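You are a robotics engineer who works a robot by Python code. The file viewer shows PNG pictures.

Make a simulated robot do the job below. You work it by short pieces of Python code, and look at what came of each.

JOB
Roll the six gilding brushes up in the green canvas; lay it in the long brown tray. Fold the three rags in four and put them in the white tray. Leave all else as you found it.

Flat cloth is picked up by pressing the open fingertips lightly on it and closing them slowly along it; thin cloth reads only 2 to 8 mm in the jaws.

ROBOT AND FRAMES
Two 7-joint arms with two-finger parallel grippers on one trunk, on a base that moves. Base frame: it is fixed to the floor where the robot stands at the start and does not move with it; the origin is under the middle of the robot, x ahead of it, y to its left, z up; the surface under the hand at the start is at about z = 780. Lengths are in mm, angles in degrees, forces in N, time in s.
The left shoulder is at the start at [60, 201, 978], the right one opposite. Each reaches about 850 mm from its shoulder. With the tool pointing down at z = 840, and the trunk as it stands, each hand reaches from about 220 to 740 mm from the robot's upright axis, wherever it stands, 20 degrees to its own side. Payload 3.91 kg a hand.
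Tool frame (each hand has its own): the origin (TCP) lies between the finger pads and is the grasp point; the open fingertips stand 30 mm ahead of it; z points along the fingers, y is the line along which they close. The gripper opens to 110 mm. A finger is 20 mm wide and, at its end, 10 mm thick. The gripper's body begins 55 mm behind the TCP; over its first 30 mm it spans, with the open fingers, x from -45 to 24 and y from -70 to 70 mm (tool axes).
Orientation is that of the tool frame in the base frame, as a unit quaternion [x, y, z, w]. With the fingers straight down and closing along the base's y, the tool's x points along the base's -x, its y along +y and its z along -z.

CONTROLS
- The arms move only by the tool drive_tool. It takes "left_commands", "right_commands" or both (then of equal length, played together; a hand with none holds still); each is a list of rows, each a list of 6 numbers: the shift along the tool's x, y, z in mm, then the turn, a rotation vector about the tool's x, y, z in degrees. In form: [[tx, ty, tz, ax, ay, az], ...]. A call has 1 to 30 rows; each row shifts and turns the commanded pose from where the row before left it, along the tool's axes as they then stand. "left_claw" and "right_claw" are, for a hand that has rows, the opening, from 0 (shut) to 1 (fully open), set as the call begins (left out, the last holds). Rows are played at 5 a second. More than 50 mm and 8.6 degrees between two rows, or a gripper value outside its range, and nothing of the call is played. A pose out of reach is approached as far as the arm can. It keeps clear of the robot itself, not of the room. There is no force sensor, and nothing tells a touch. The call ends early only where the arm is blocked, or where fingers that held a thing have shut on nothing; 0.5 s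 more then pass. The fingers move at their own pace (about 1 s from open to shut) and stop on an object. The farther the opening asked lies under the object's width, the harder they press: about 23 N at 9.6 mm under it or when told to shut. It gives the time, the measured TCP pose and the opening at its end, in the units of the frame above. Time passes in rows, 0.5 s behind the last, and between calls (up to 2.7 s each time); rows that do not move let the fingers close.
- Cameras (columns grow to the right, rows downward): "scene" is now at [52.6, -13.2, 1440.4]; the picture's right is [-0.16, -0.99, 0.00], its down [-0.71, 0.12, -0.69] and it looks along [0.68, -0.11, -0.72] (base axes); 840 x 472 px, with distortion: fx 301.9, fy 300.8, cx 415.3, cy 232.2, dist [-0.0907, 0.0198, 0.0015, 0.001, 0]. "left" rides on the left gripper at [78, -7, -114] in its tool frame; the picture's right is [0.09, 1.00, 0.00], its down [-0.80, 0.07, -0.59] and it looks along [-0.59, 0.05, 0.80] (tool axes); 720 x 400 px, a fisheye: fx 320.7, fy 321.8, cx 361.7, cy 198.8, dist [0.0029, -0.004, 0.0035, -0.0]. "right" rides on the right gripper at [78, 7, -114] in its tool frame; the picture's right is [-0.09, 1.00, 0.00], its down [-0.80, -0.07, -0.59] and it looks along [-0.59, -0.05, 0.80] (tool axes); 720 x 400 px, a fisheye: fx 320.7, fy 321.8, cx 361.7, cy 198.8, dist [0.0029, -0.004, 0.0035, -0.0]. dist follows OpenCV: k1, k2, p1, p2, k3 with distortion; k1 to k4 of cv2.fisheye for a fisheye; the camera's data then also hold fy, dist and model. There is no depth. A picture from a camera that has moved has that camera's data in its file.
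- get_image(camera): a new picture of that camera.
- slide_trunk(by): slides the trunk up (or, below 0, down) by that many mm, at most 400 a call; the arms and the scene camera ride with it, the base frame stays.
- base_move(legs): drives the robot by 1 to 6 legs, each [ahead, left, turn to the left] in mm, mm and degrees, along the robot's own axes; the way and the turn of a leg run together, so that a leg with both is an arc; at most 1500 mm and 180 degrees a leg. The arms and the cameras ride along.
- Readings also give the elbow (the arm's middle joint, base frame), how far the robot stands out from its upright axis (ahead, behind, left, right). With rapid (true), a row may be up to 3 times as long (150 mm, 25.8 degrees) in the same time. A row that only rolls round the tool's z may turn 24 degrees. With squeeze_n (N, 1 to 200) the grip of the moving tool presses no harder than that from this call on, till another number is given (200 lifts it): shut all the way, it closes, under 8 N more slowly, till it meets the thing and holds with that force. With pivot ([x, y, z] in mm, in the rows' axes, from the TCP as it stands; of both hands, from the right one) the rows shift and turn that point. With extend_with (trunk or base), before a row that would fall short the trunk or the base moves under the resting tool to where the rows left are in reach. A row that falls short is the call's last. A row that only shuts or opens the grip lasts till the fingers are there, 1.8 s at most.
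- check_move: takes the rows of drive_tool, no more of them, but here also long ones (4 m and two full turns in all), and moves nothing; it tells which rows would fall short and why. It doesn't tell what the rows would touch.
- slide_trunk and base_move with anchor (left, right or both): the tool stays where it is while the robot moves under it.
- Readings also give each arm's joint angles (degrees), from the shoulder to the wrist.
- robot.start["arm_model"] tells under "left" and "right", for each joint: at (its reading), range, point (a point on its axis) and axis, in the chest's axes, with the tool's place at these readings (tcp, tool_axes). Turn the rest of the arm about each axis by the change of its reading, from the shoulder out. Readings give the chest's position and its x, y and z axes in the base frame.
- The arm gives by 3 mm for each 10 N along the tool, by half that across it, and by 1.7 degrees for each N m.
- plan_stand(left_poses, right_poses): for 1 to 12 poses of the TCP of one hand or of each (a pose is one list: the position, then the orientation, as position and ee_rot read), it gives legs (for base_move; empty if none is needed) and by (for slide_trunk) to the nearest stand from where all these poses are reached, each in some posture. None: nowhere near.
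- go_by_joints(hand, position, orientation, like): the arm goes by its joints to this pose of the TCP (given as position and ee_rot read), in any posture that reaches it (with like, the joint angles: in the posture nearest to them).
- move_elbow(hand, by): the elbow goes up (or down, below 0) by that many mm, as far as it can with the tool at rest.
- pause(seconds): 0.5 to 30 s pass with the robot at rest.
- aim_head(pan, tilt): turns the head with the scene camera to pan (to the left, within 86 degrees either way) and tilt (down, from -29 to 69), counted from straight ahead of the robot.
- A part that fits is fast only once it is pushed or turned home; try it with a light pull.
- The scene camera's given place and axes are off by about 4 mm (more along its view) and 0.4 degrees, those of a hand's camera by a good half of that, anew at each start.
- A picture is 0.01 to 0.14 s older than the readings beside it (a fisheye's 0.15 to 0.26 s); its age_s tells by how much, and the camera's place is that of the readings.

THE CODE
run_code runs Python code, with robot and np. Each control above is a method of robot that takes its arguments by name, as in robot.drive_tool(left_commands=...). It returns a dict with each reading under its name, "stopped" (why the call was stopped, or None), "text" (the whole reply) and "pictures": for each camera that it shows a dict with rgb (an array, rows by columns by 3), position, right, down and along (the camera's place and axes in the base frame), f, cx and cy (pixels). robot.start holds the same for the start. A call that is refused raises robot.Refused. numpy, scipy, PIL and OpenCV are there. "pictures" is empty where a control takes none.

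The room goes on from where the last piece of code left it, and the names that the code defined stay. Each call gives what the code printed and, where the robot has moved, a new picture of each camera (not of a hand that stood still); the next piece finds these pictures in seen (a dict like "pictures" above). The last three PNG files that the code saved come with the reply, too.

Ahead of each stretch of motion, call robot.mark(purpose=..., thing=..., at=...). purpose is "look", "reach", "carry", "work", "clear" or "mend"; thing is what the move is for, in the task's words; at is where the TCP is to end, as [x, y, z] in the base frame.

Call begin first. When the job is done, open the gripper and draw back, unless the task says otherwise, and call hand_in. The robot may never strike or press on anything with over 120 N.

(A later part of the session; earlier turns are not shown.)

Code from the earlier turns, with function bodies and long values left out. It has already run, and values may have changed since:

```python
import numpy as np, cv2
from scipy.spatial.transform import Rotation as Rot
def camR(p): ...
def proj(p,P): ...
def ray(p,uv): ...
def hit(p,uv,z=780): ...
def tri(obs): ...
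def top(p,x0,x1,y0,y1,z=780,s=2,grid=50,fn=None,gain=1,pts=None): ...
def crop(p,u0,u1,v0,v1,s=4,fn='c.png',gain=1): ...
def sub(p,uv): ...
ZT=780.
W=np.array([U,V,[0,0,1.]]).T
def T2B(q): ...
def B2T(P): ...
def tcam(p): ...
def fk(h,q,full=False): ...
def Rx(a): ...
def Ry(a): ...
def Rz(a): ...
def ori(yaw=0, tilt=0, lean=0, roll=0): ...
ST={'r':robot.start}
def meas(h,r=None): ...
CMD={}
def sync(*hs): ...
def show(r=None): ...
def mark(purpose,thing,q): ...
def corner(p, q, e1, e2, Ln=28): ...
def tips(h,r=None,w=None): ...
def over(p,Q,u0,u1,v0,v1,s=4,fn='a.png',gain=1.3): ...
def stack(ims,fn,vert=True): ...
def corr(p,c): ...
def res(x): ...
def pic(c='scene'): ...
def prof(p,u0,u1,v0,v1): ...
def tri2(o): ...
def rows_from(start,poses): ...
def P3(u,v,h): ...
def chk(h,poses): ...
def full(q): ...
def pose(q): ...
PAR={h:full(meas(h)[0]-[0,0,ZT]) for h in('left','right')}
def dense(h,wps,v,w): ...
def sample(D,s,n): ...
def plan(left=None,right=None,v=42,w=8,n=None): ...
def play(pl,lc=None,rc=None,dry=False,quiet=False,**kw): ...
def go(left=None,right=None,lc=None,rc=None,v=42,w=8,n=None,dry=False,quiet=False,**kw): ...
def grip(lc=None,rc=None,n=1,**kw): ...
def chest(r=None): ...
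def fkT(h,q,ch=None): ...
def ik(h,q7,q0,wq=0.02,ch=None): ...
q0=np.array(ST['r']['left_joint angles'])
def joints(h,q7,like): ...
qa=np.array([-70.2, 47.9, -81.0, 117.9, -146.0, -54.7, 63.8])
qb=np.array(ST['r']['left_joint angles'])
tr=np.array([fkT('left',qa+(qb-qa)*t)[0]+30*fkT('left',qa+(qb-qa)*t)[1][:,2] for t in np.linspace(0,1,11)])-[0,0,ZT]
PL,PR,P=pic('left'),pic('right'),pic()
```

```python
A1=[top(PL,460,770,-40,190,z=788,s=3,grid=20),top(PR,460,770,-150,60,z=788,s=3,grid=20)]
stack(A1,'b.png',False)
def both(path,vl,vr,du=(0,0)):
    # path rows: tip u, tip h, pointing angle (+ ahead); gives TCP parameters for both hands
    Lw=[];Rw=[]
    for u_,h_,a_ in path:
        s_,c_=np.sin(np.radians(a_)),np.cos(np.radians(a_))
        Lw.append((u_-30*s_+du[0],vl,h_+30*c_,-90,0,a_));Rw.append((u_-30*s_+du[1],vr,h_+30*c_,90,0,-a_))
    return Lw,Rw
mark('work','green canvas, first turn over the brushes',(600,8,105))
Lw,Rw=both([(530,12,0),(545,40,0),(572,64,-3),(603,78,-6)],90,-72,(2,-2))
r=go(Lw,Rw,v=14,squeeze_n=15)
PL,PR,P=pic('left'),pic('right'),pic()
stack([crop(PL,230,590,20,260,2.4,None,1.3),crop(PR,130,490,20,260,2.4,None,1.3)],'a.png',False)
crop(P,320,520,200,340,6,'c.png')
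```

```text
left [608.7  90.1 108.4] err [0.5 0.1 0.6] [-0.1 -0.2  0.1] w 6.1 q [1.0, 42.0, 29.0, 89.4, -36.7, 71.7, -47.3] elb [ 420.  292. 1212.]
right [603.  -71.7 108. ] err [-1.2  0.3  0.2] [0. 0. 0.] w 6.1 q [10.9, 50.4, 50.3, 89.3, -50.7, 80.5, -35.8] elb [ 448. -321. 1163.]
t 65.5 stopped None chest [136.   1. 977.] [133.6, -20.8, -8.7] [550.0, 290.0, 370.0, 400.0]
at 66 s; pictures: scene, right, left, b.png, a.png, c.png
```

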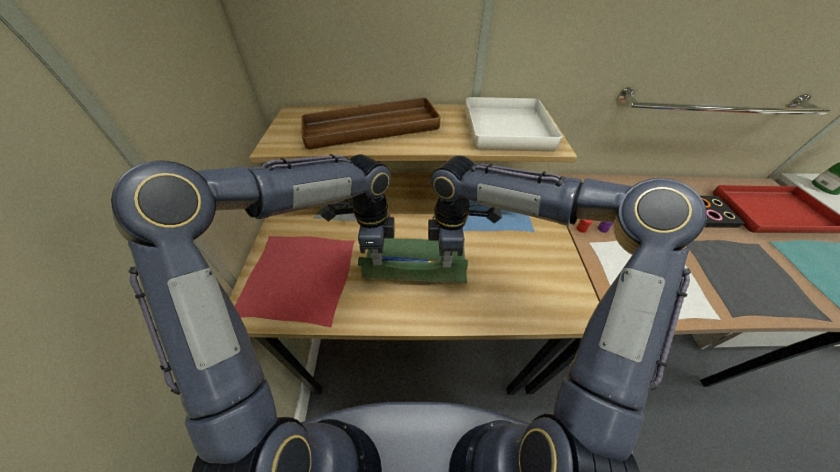

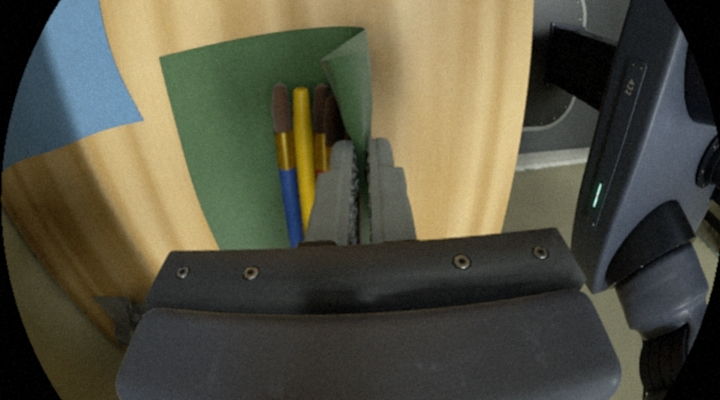

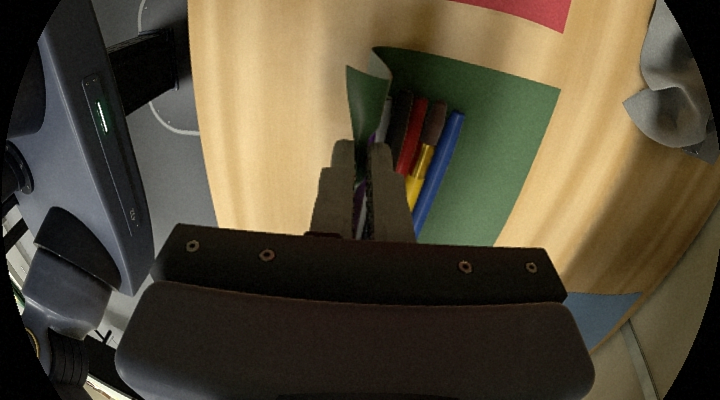

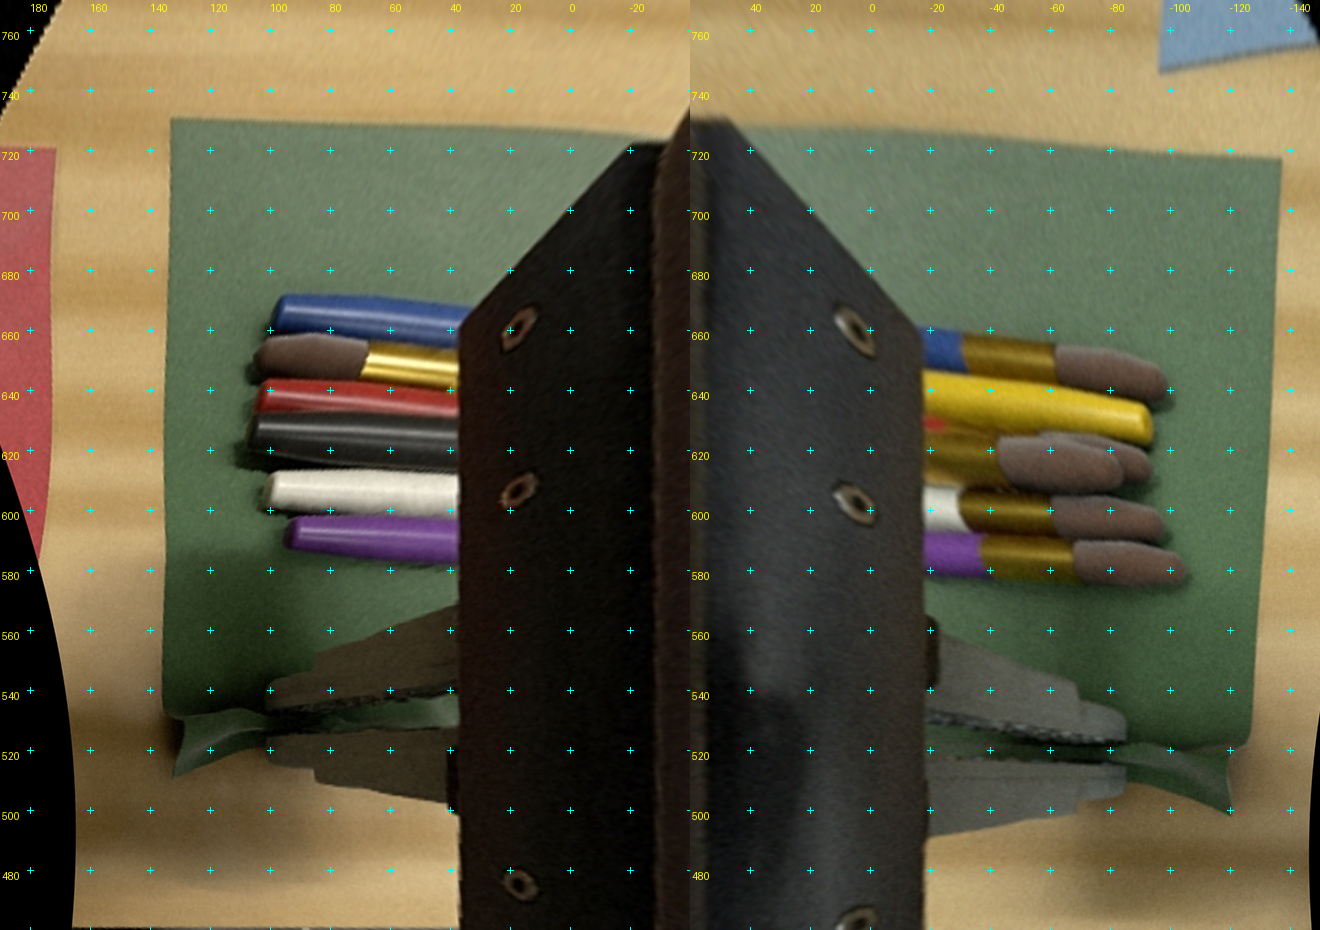

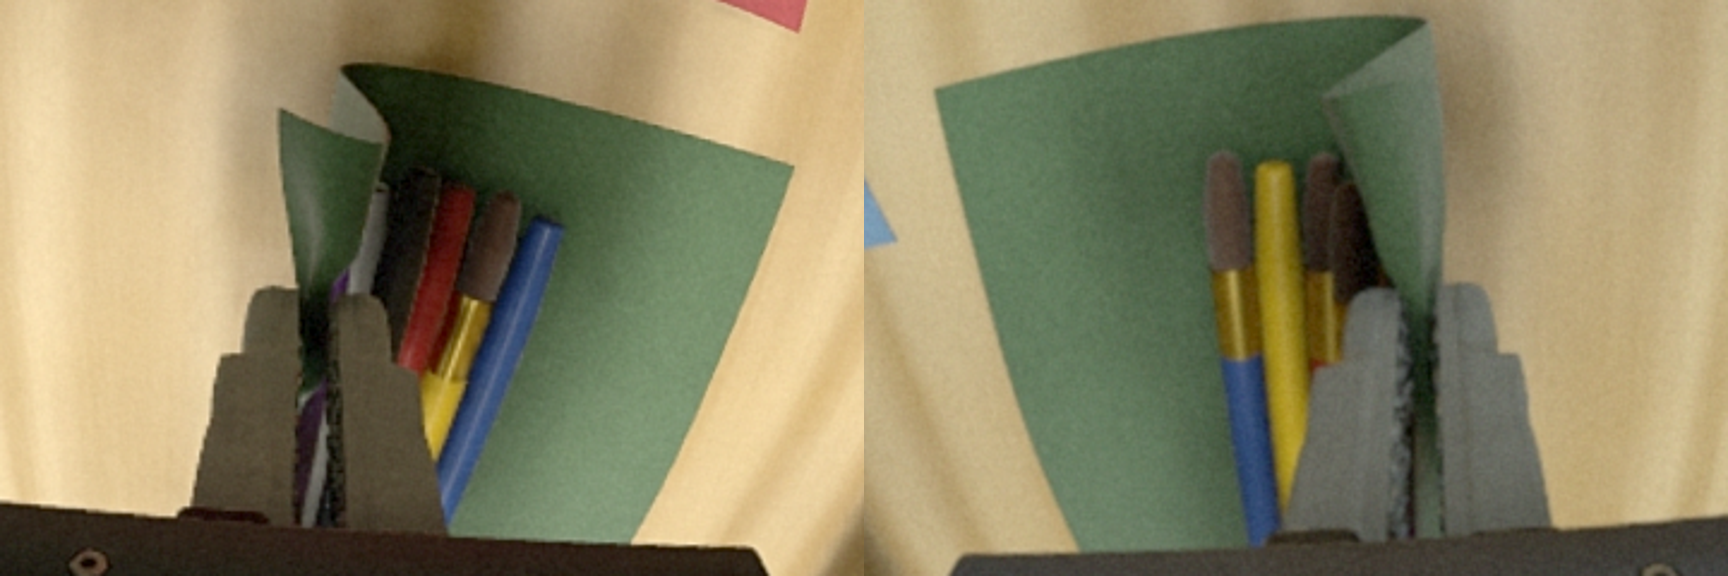

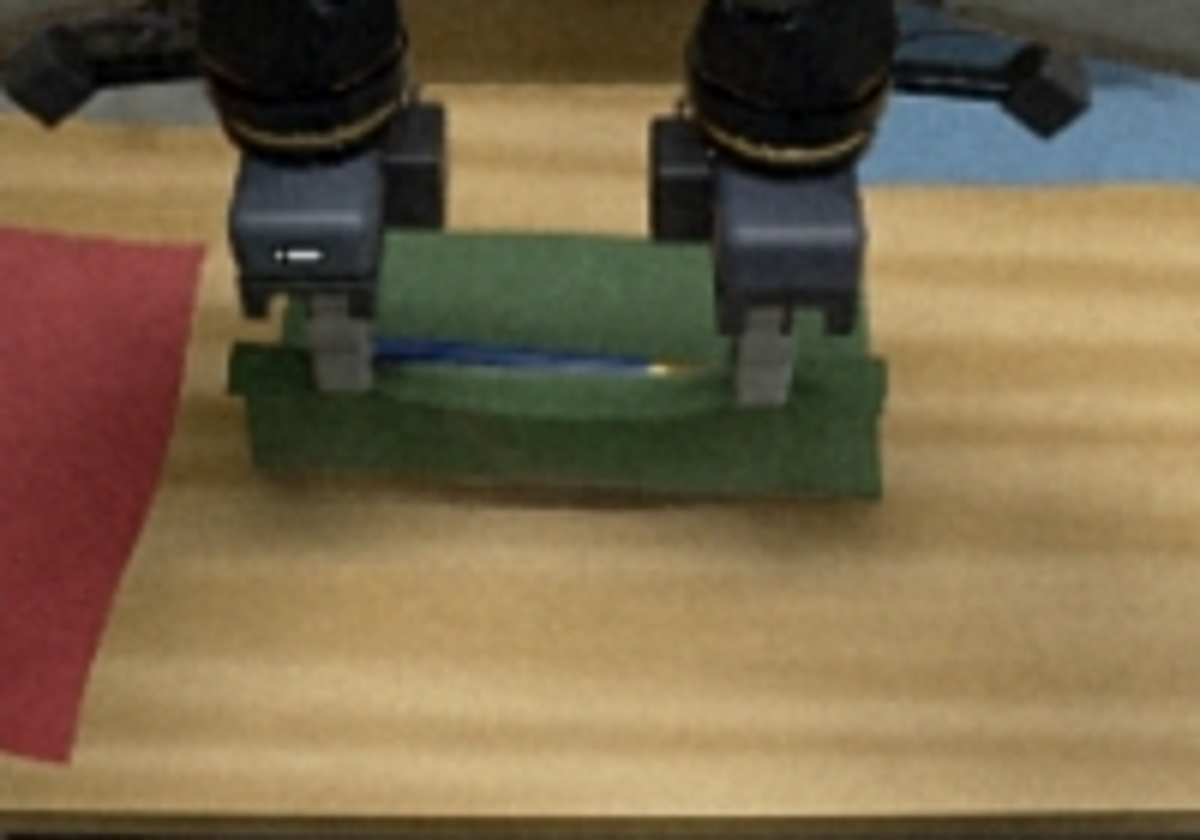

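```python
def ends(z=788,u0=520,u1=770,fn='a.png',s=3.6):
    global PL,PR,P
    PL,PR,P=pic('left'),pic('right'),pic()
    stack([top(PL,u0,u1,-20,190,z=z,s=s,grid=20,gain=1.4),top(PR,u0,u1,-175,35,z=z,s=s,grid=20,gain=1.4)],fn,False)
ends()
```

```text
at 66 s; pictures: a.png
```

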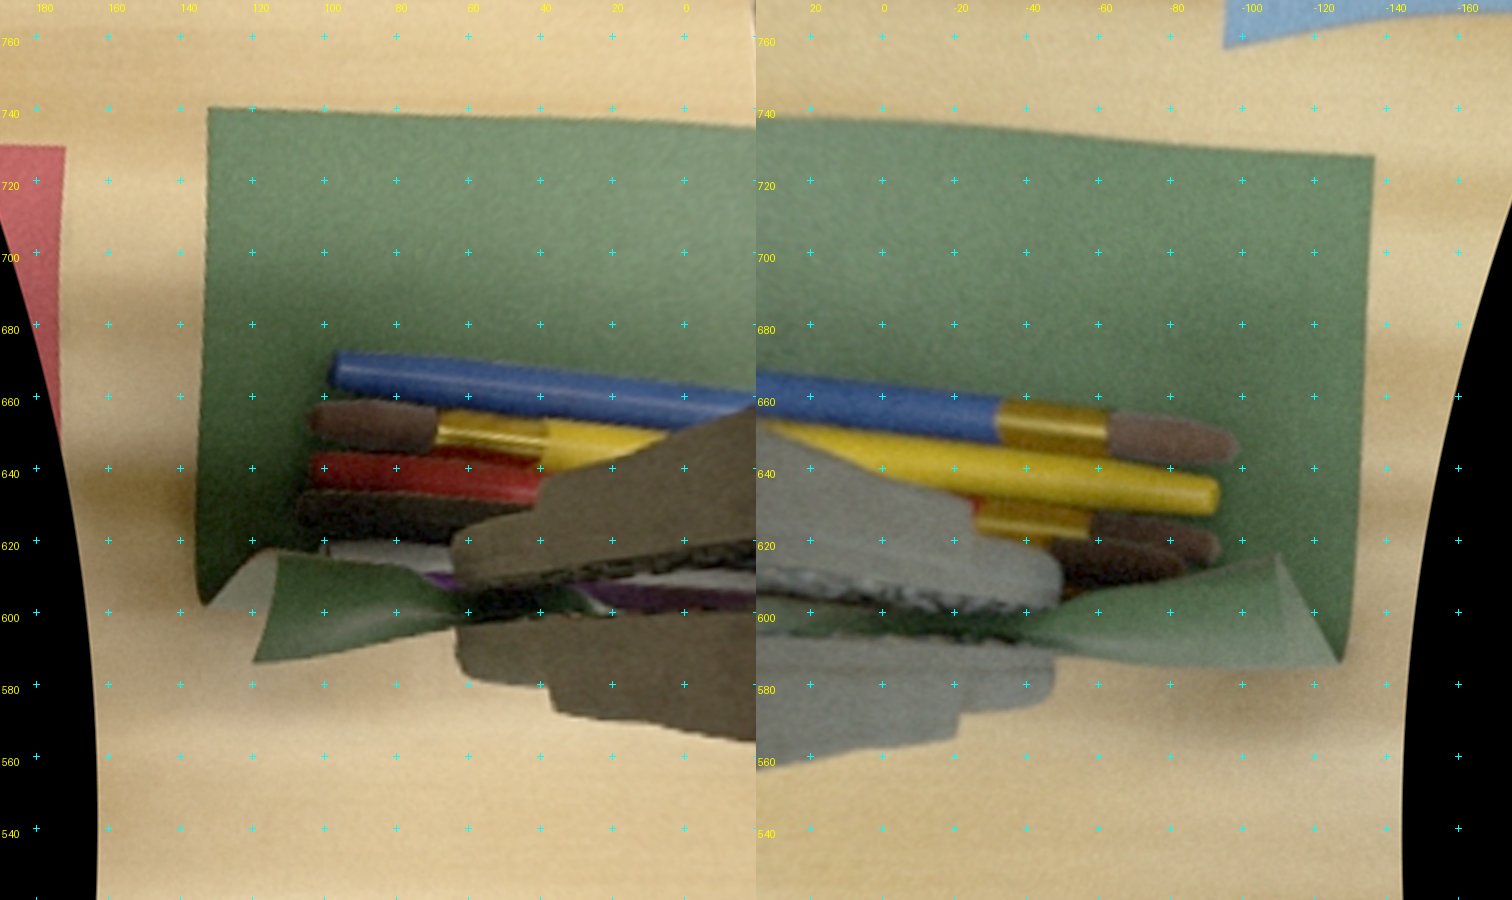

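```python
Lw,Rw=both([(632,80,-6),(657,66,-6),(672,42,-6)],90,-72,(6,-6))
r=go(Lw,Rw,v=12)
ends()
crop(P,320,520,200,340,6,'c.png')
```

```text
left [681.3  90.4  71.8] err [ 0.1  0.4 -0. ] [-0.1  0.   0.1] w 6.1 q [0.7, 54.3, 27.4, 72.5, -40.3, 75.2, -53.0] elb [ 468.  273. 1161.]
right [667.5 -71.3  71.8] err [-1.6  0.7 -0. ] [0. 0. 0.] w 6.1 q [8.2, 59.9, 46.6, 74.9, -54.9, 82.1, -42.7] elb [ 482. -299. 1122.]
t 67.8 stopped None chest [136.   1. 977.] [133.6, -20.8, -8.7] [620.0, 290.0, 350.0, 380.0]
at 68 s; pictures: scene, right, left, a.png, c.png
```

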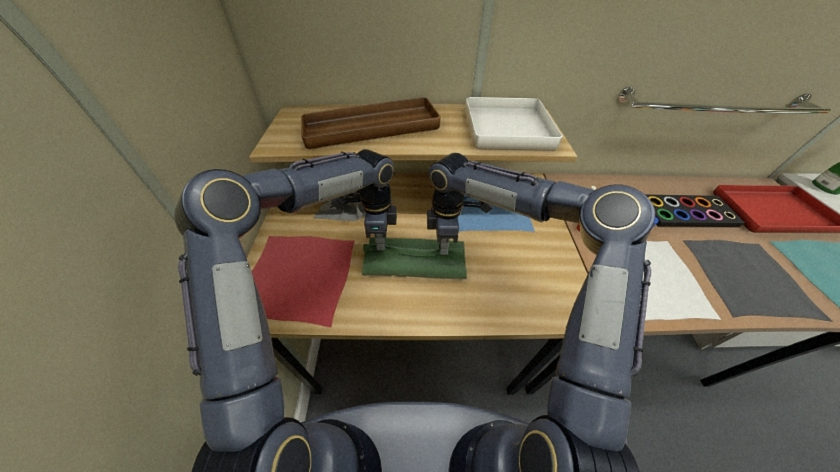

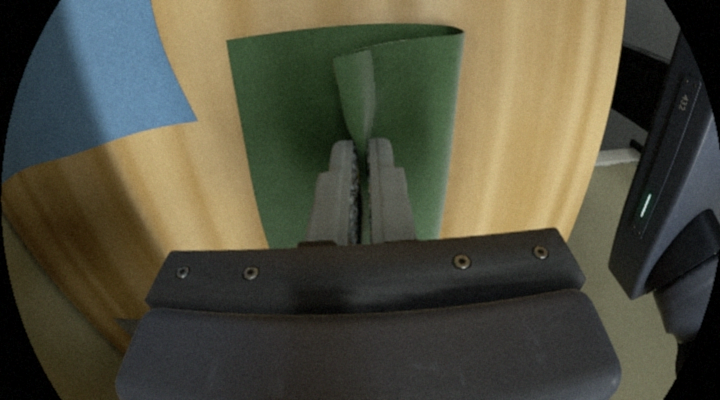

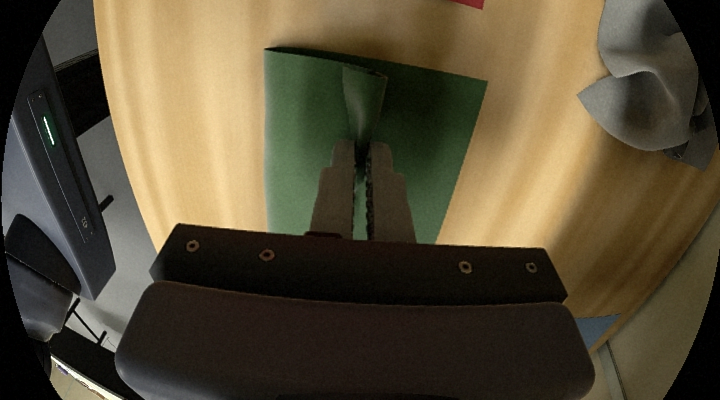

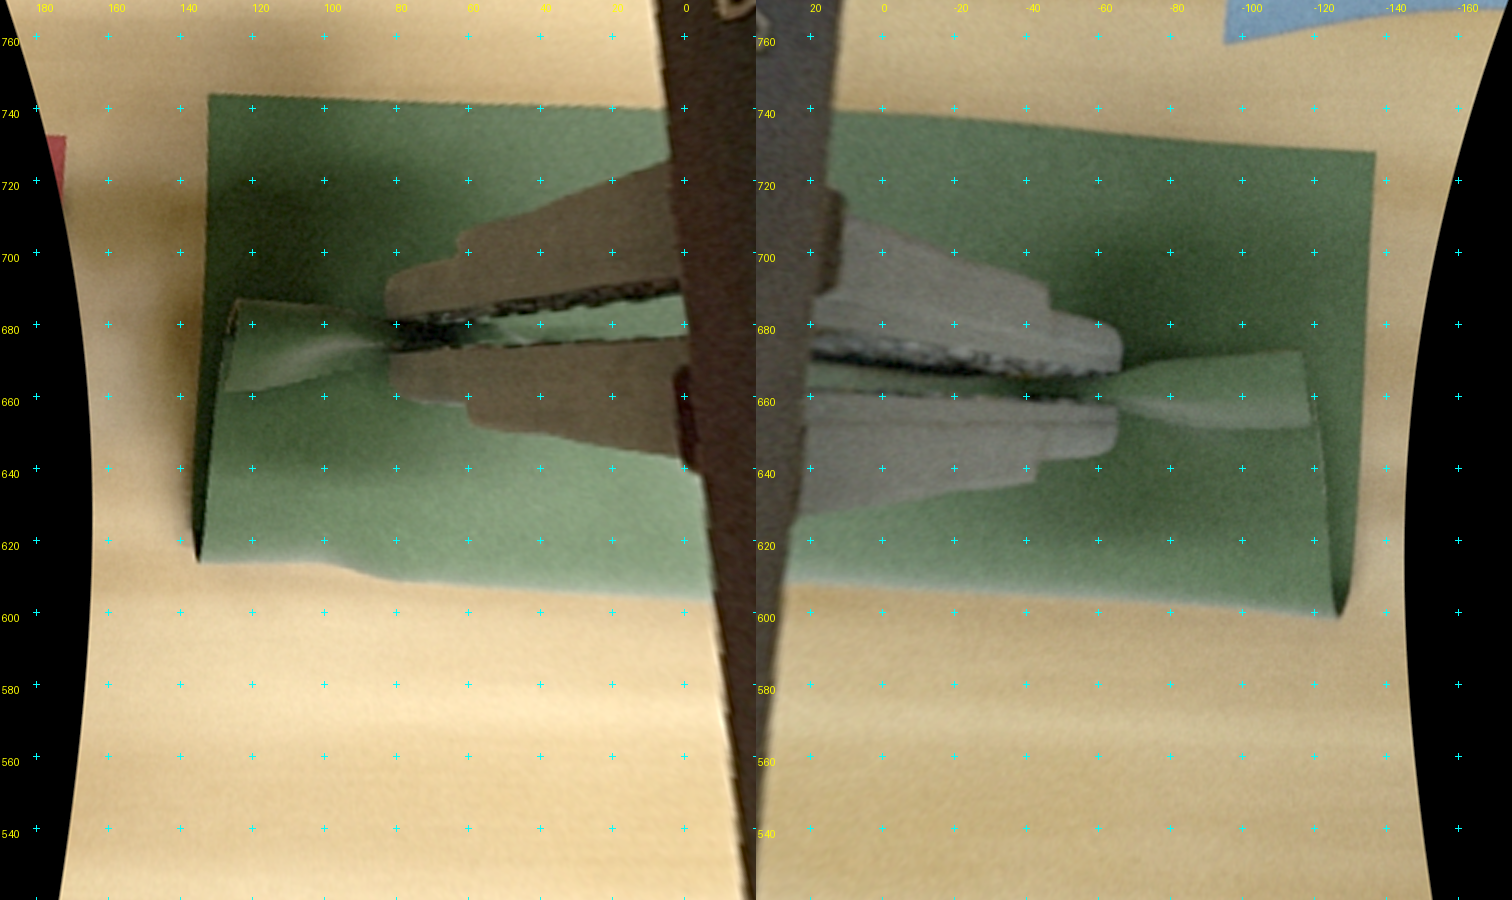

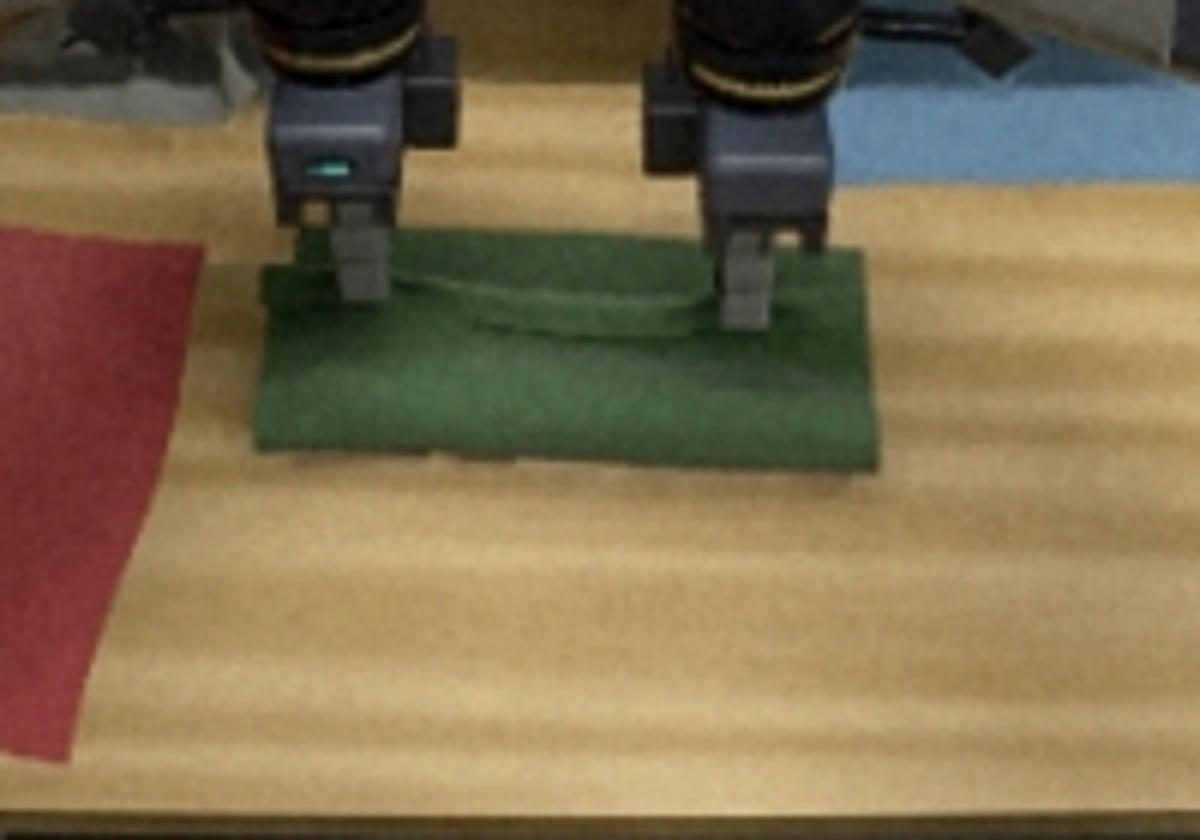

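```python
Lw,Rw=both([(674,30,-4),(675,22,-2)],90,-72,(6,-6))
r=go(Lw,Rw,v=10,quiet=True)
r=grip(30,30,n=2,quiet=True)
mark('reach','far edge of the green canvas',(700,8,85))
Lw,Rw=both([(679,42,0),(695,58,2)],90,-72,(6,-6))
r=go(Lw,Rw,v=20)
ends()
crop(P,320,520,200,340,6,'c.png')
```

```text
left [700.5  89.9  88. ] err [ 0.5 -0.1  0. ] [-0.1 -0.   0.2] w 30.1 q [-0.3, 51.5, 26.6, 74.4, -43.5, 69.2, -51.3] elb [ 458.  272. 1176.]
right [686.9 -71.4  87.6] err [-1.1  0.6 -0.4] [-0.   0.2  0.1] w 30.1 q [8.0, 57.6, 47.0, 76.5, -59.4, 77.6, -41.0] elb [ 476. -301. 1135.]
t 71.6 stopped None chest [136.   1. 978.] [133.6, -20.8, -8.7] [620.0, 290.0, 350.0, 380.0]
at 72 s; pictures: scene, right, left, a.png, c.png
```

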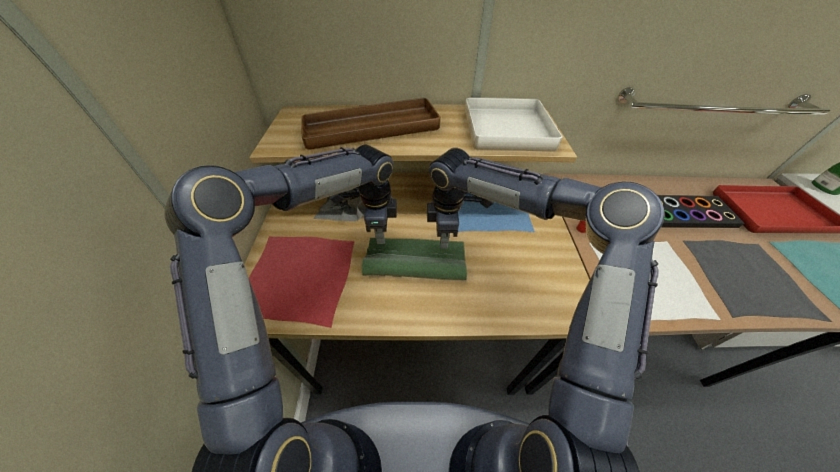

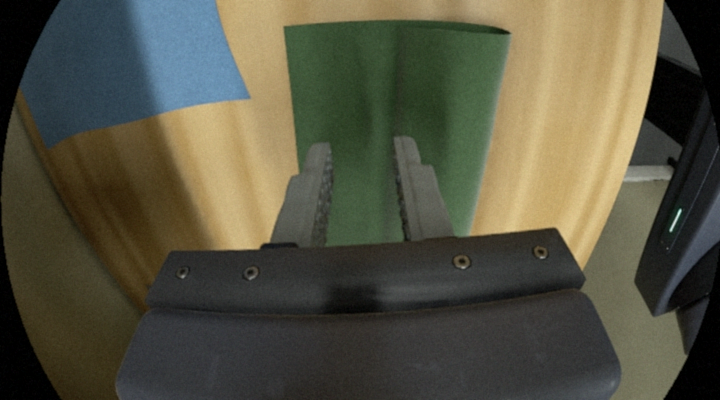

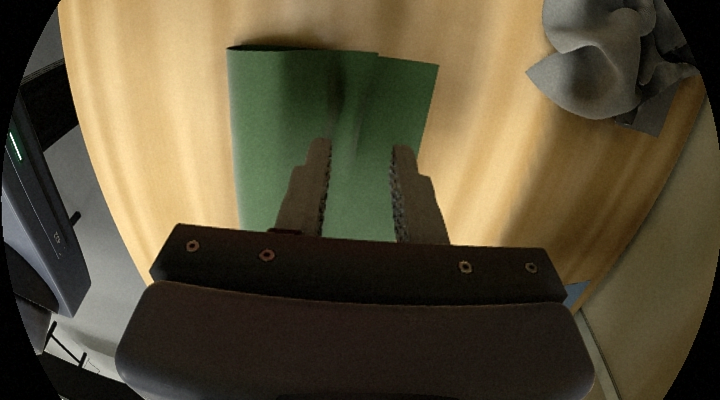

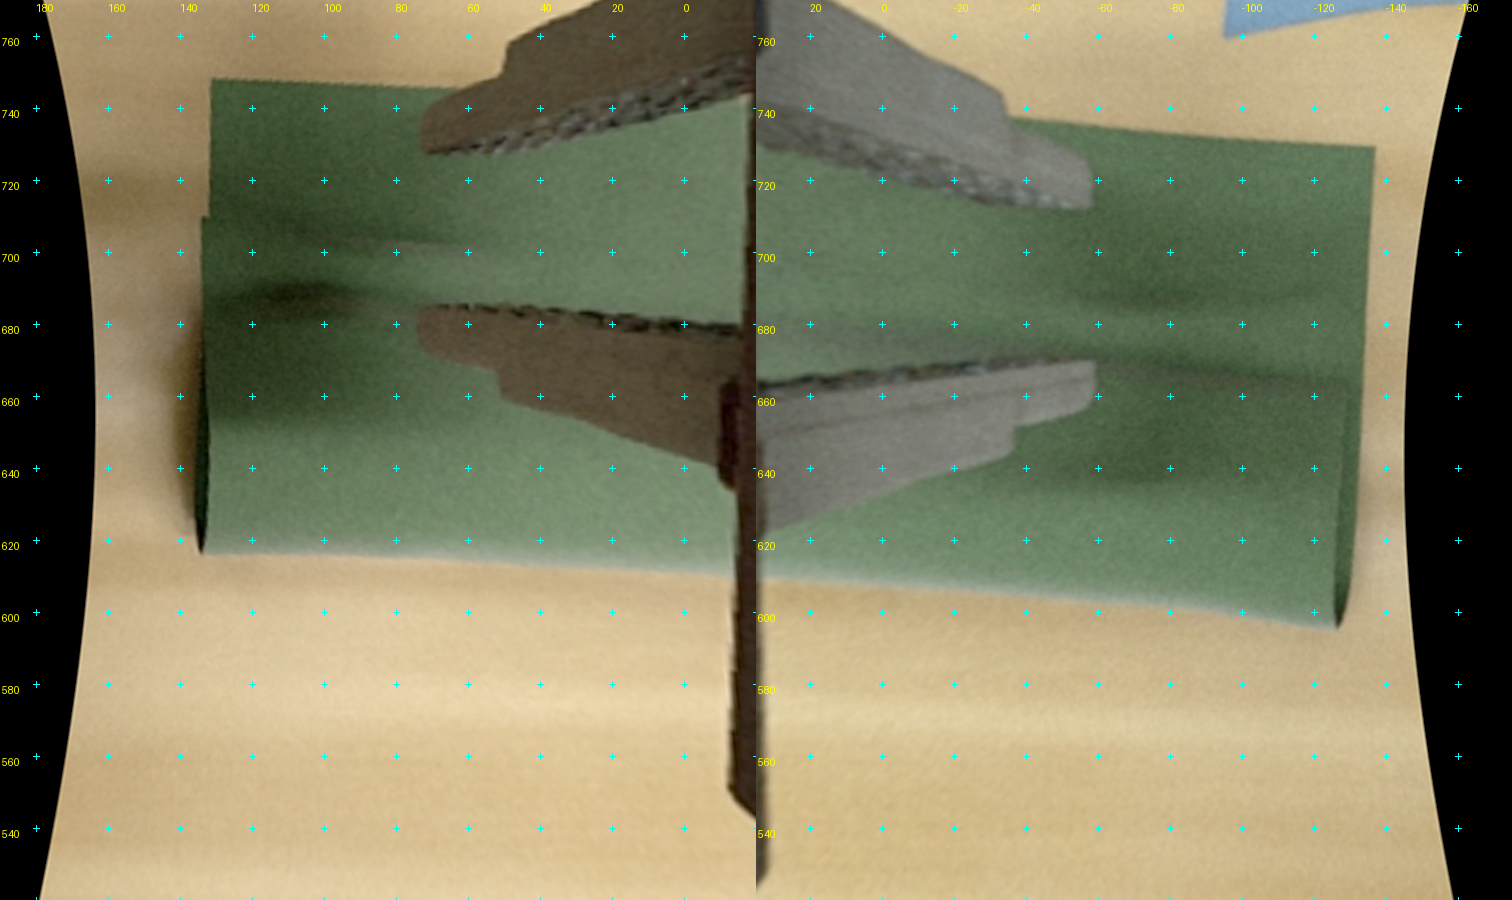

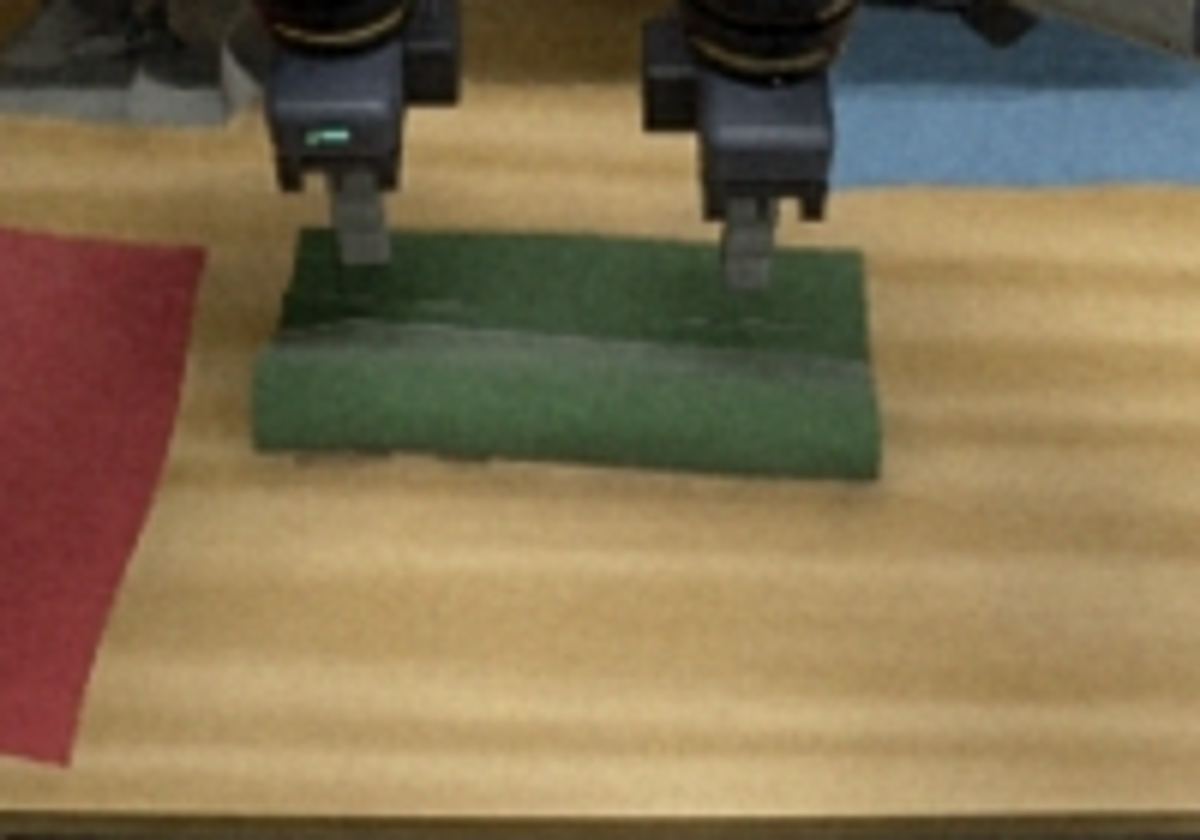

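```python
mark('work','green canvas round the brushes',(640,8,47))
r=go([(692,80,62,-90),(690,80,47,-90)],[(674,-64,62,90),(672.5,-64,47,90)],v=14)
r=go([(670,80,47,-90),(649,80,47,-90)],[(654,-64,47,90),(635,-64,47,90)],v=8)
ends(784)
crop(P,320,520,200,340,6,'c.png')
```

```text
left [690.   80.4  47. ] err [-0.   0.4  0. ] [-0.   0.2  0.1] w 30.1 q [-0.4, 55.1, 25.0, 76.3, -44.2, 65.9, -49.3] elb [ 471.  266. 1161.]
right [671.2 -63.4  47.3] err [-1.3  0.6  0.3] [0.  0.  0.1] w 30.1 q [8.3, 60.3, 44.7, 80.0, -60.3, 73.7, -38.2] elb [ 483. -299. 1121.]
t 73.0 stopped None chest [136.   1. 978.] [133.6, -20.8, -8.7] [610.0, 290.0, 340.0, 380.0]
left [649.6  80.   47.6] err [0.6 0.  0.6] [0.  0.  0.1] w 30.1 q [-0.2, 50.0, 25.0, 86.7, -44.3, 61.7, -44.7] elb [ 453.  275. 1181.]
right [633.3 -63.3  47.5] err [-1.7  0.7  0.5] [-0.2 -0.   0.1] w 29.9 q [10.2, 56.8, 46.1, 89.3, -60.6, 71.3, -32.7] elb [ 471. -312. 1134.]
t 74.8 stopped None chest [136.   1. 977.] [133.6, -20.8, -8.7] [570.0, 290.0, 350.0, 390.0]
at 75 s; pictures: scene, right, left, a.png, c.png
```

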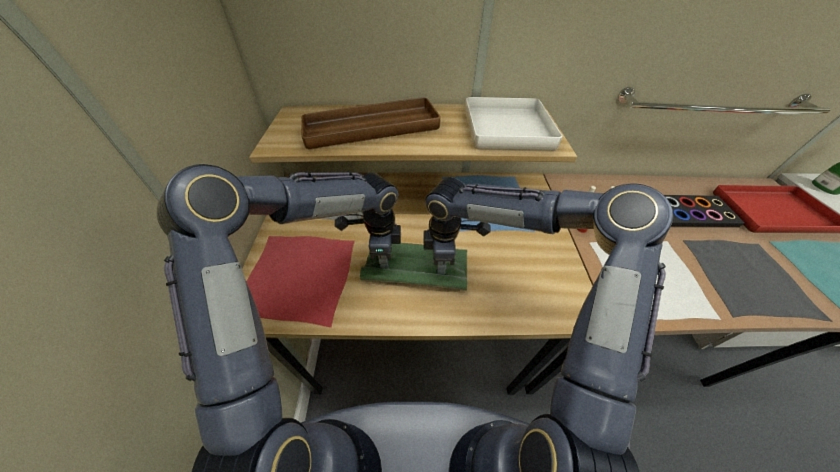

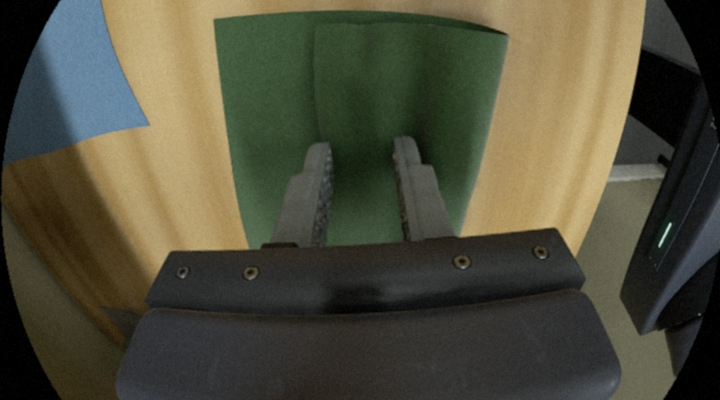

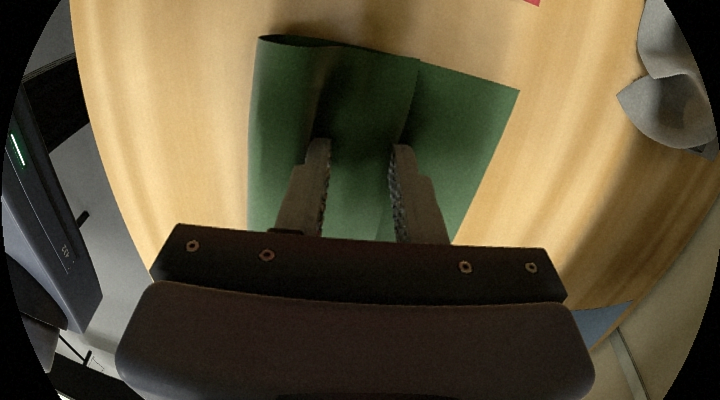

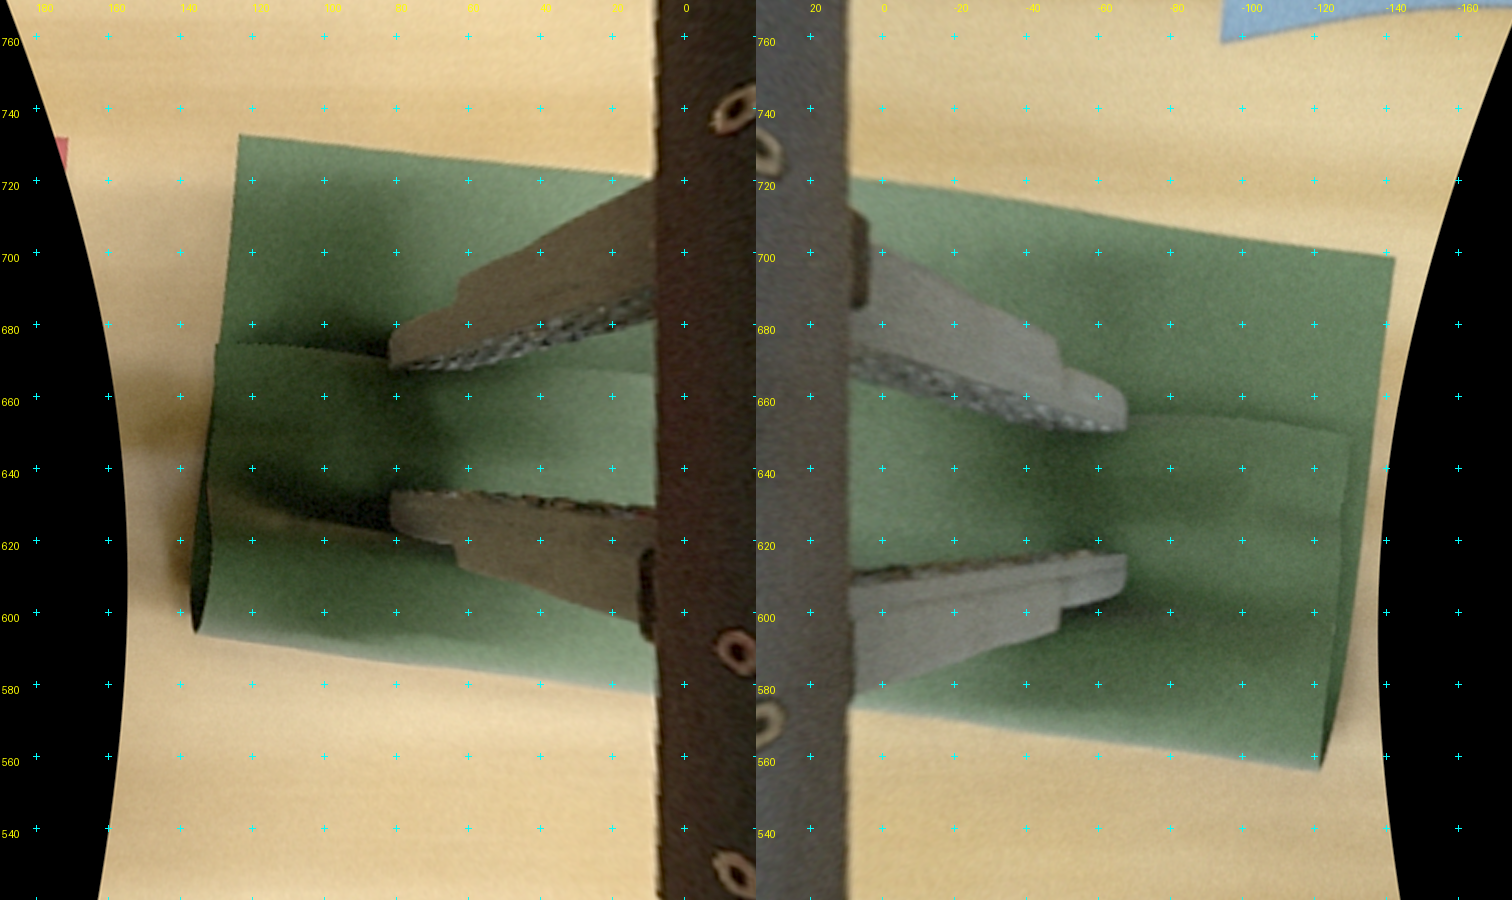

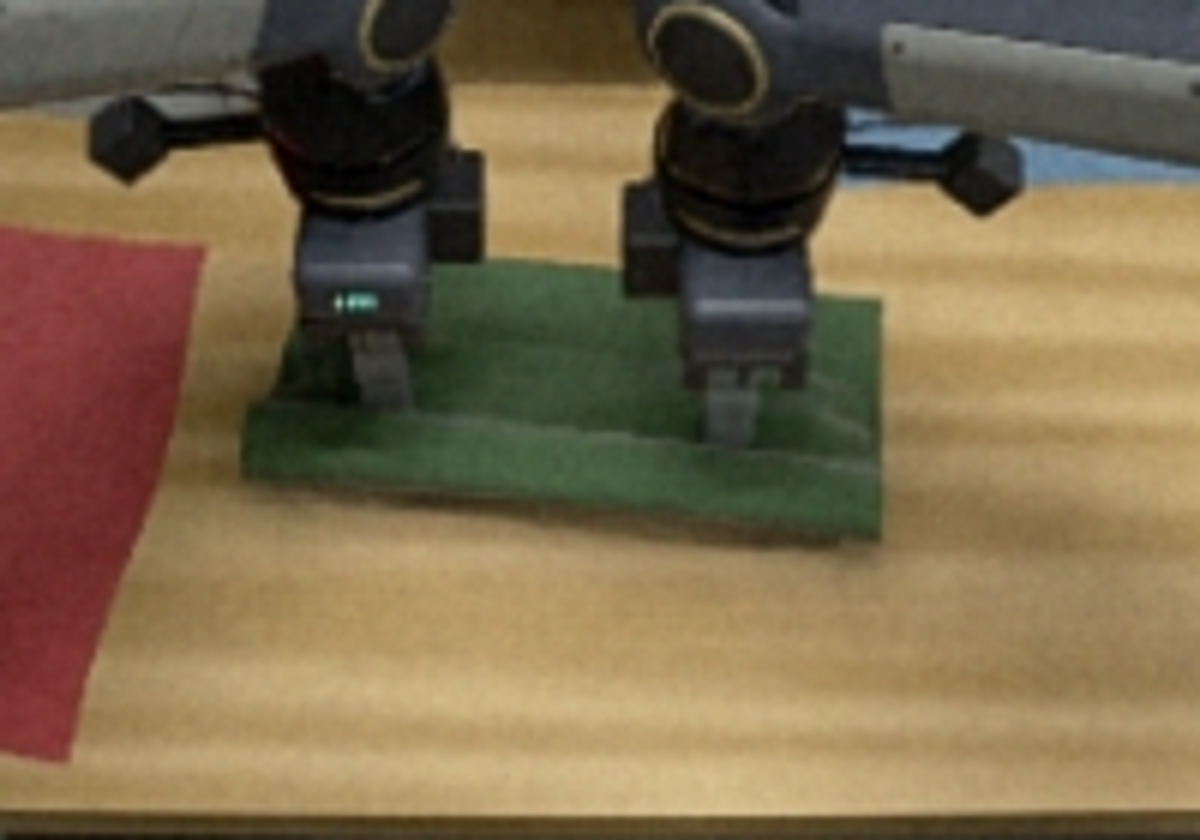

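```python
mark('reach','far edge of the green canvas',(700,-8,28))
r=go([(656,79,62,-91),(695,74,62,-96),(706,72,45,-97),(706,72,28,-97)],[(641,-66,62,89),(676,-84,62,84),(686,-88,45,83),(686,-88,28,83)],v=16)
r=grip(0,0,squeeze_n=7)
ends(784)
crop(P,320,520,200,340,6,'c.png')
```

```text
left [706.8  71.8  30.9] err [ 0.8 -0.2  2.9] [-0.2 -0.   0.1] w 29.9 q [-0.4, 59.7, 26.2, 71.1, -46.2, 66.9, -56.6] elb [ 486.  258. 1139.]
right [684.4 -87.4  31.7] err [-1.6  0.6  3.7] [ 0.2 -0.3  0.3] w 29.9 q [10.4, 60.8, 42.7, 78.7, -60.3, 71.6, -35.2] elb [ 483. -308. 1114.]
t 77.1 stopped None chest [135.   1. 978.] [133.6, -20.8, -8.7] [630.0, 290.0, 340.0, 390.0]
left [707.1  71.7  30.9] err [ 1.1 -0.3  2.9] [-0.2  0.2 -0. ] w 2.0 q [-0.4, 59.7, 26.3, 71.0, -46.1, 67.1, -57.0] elb [ 486.  258. 1138.]
right [685.1 -87.4  31.7] err [-0.9  0.6  3.7] [ 0.2 -0.2  0.1] w 2.0 q [10.8, 61.1, 43.4, 78.4, -60.7, 72.1, -35.1] elb [ 483. -310. 1112.]
t 79.9 stopped None chest [135.   1. 977.] [133.6, -20.8, -8.7] [630.0, 290.0, 340.0, 390.0]
at 80 s; pictures: scene, right, left, a.png, c.png
```

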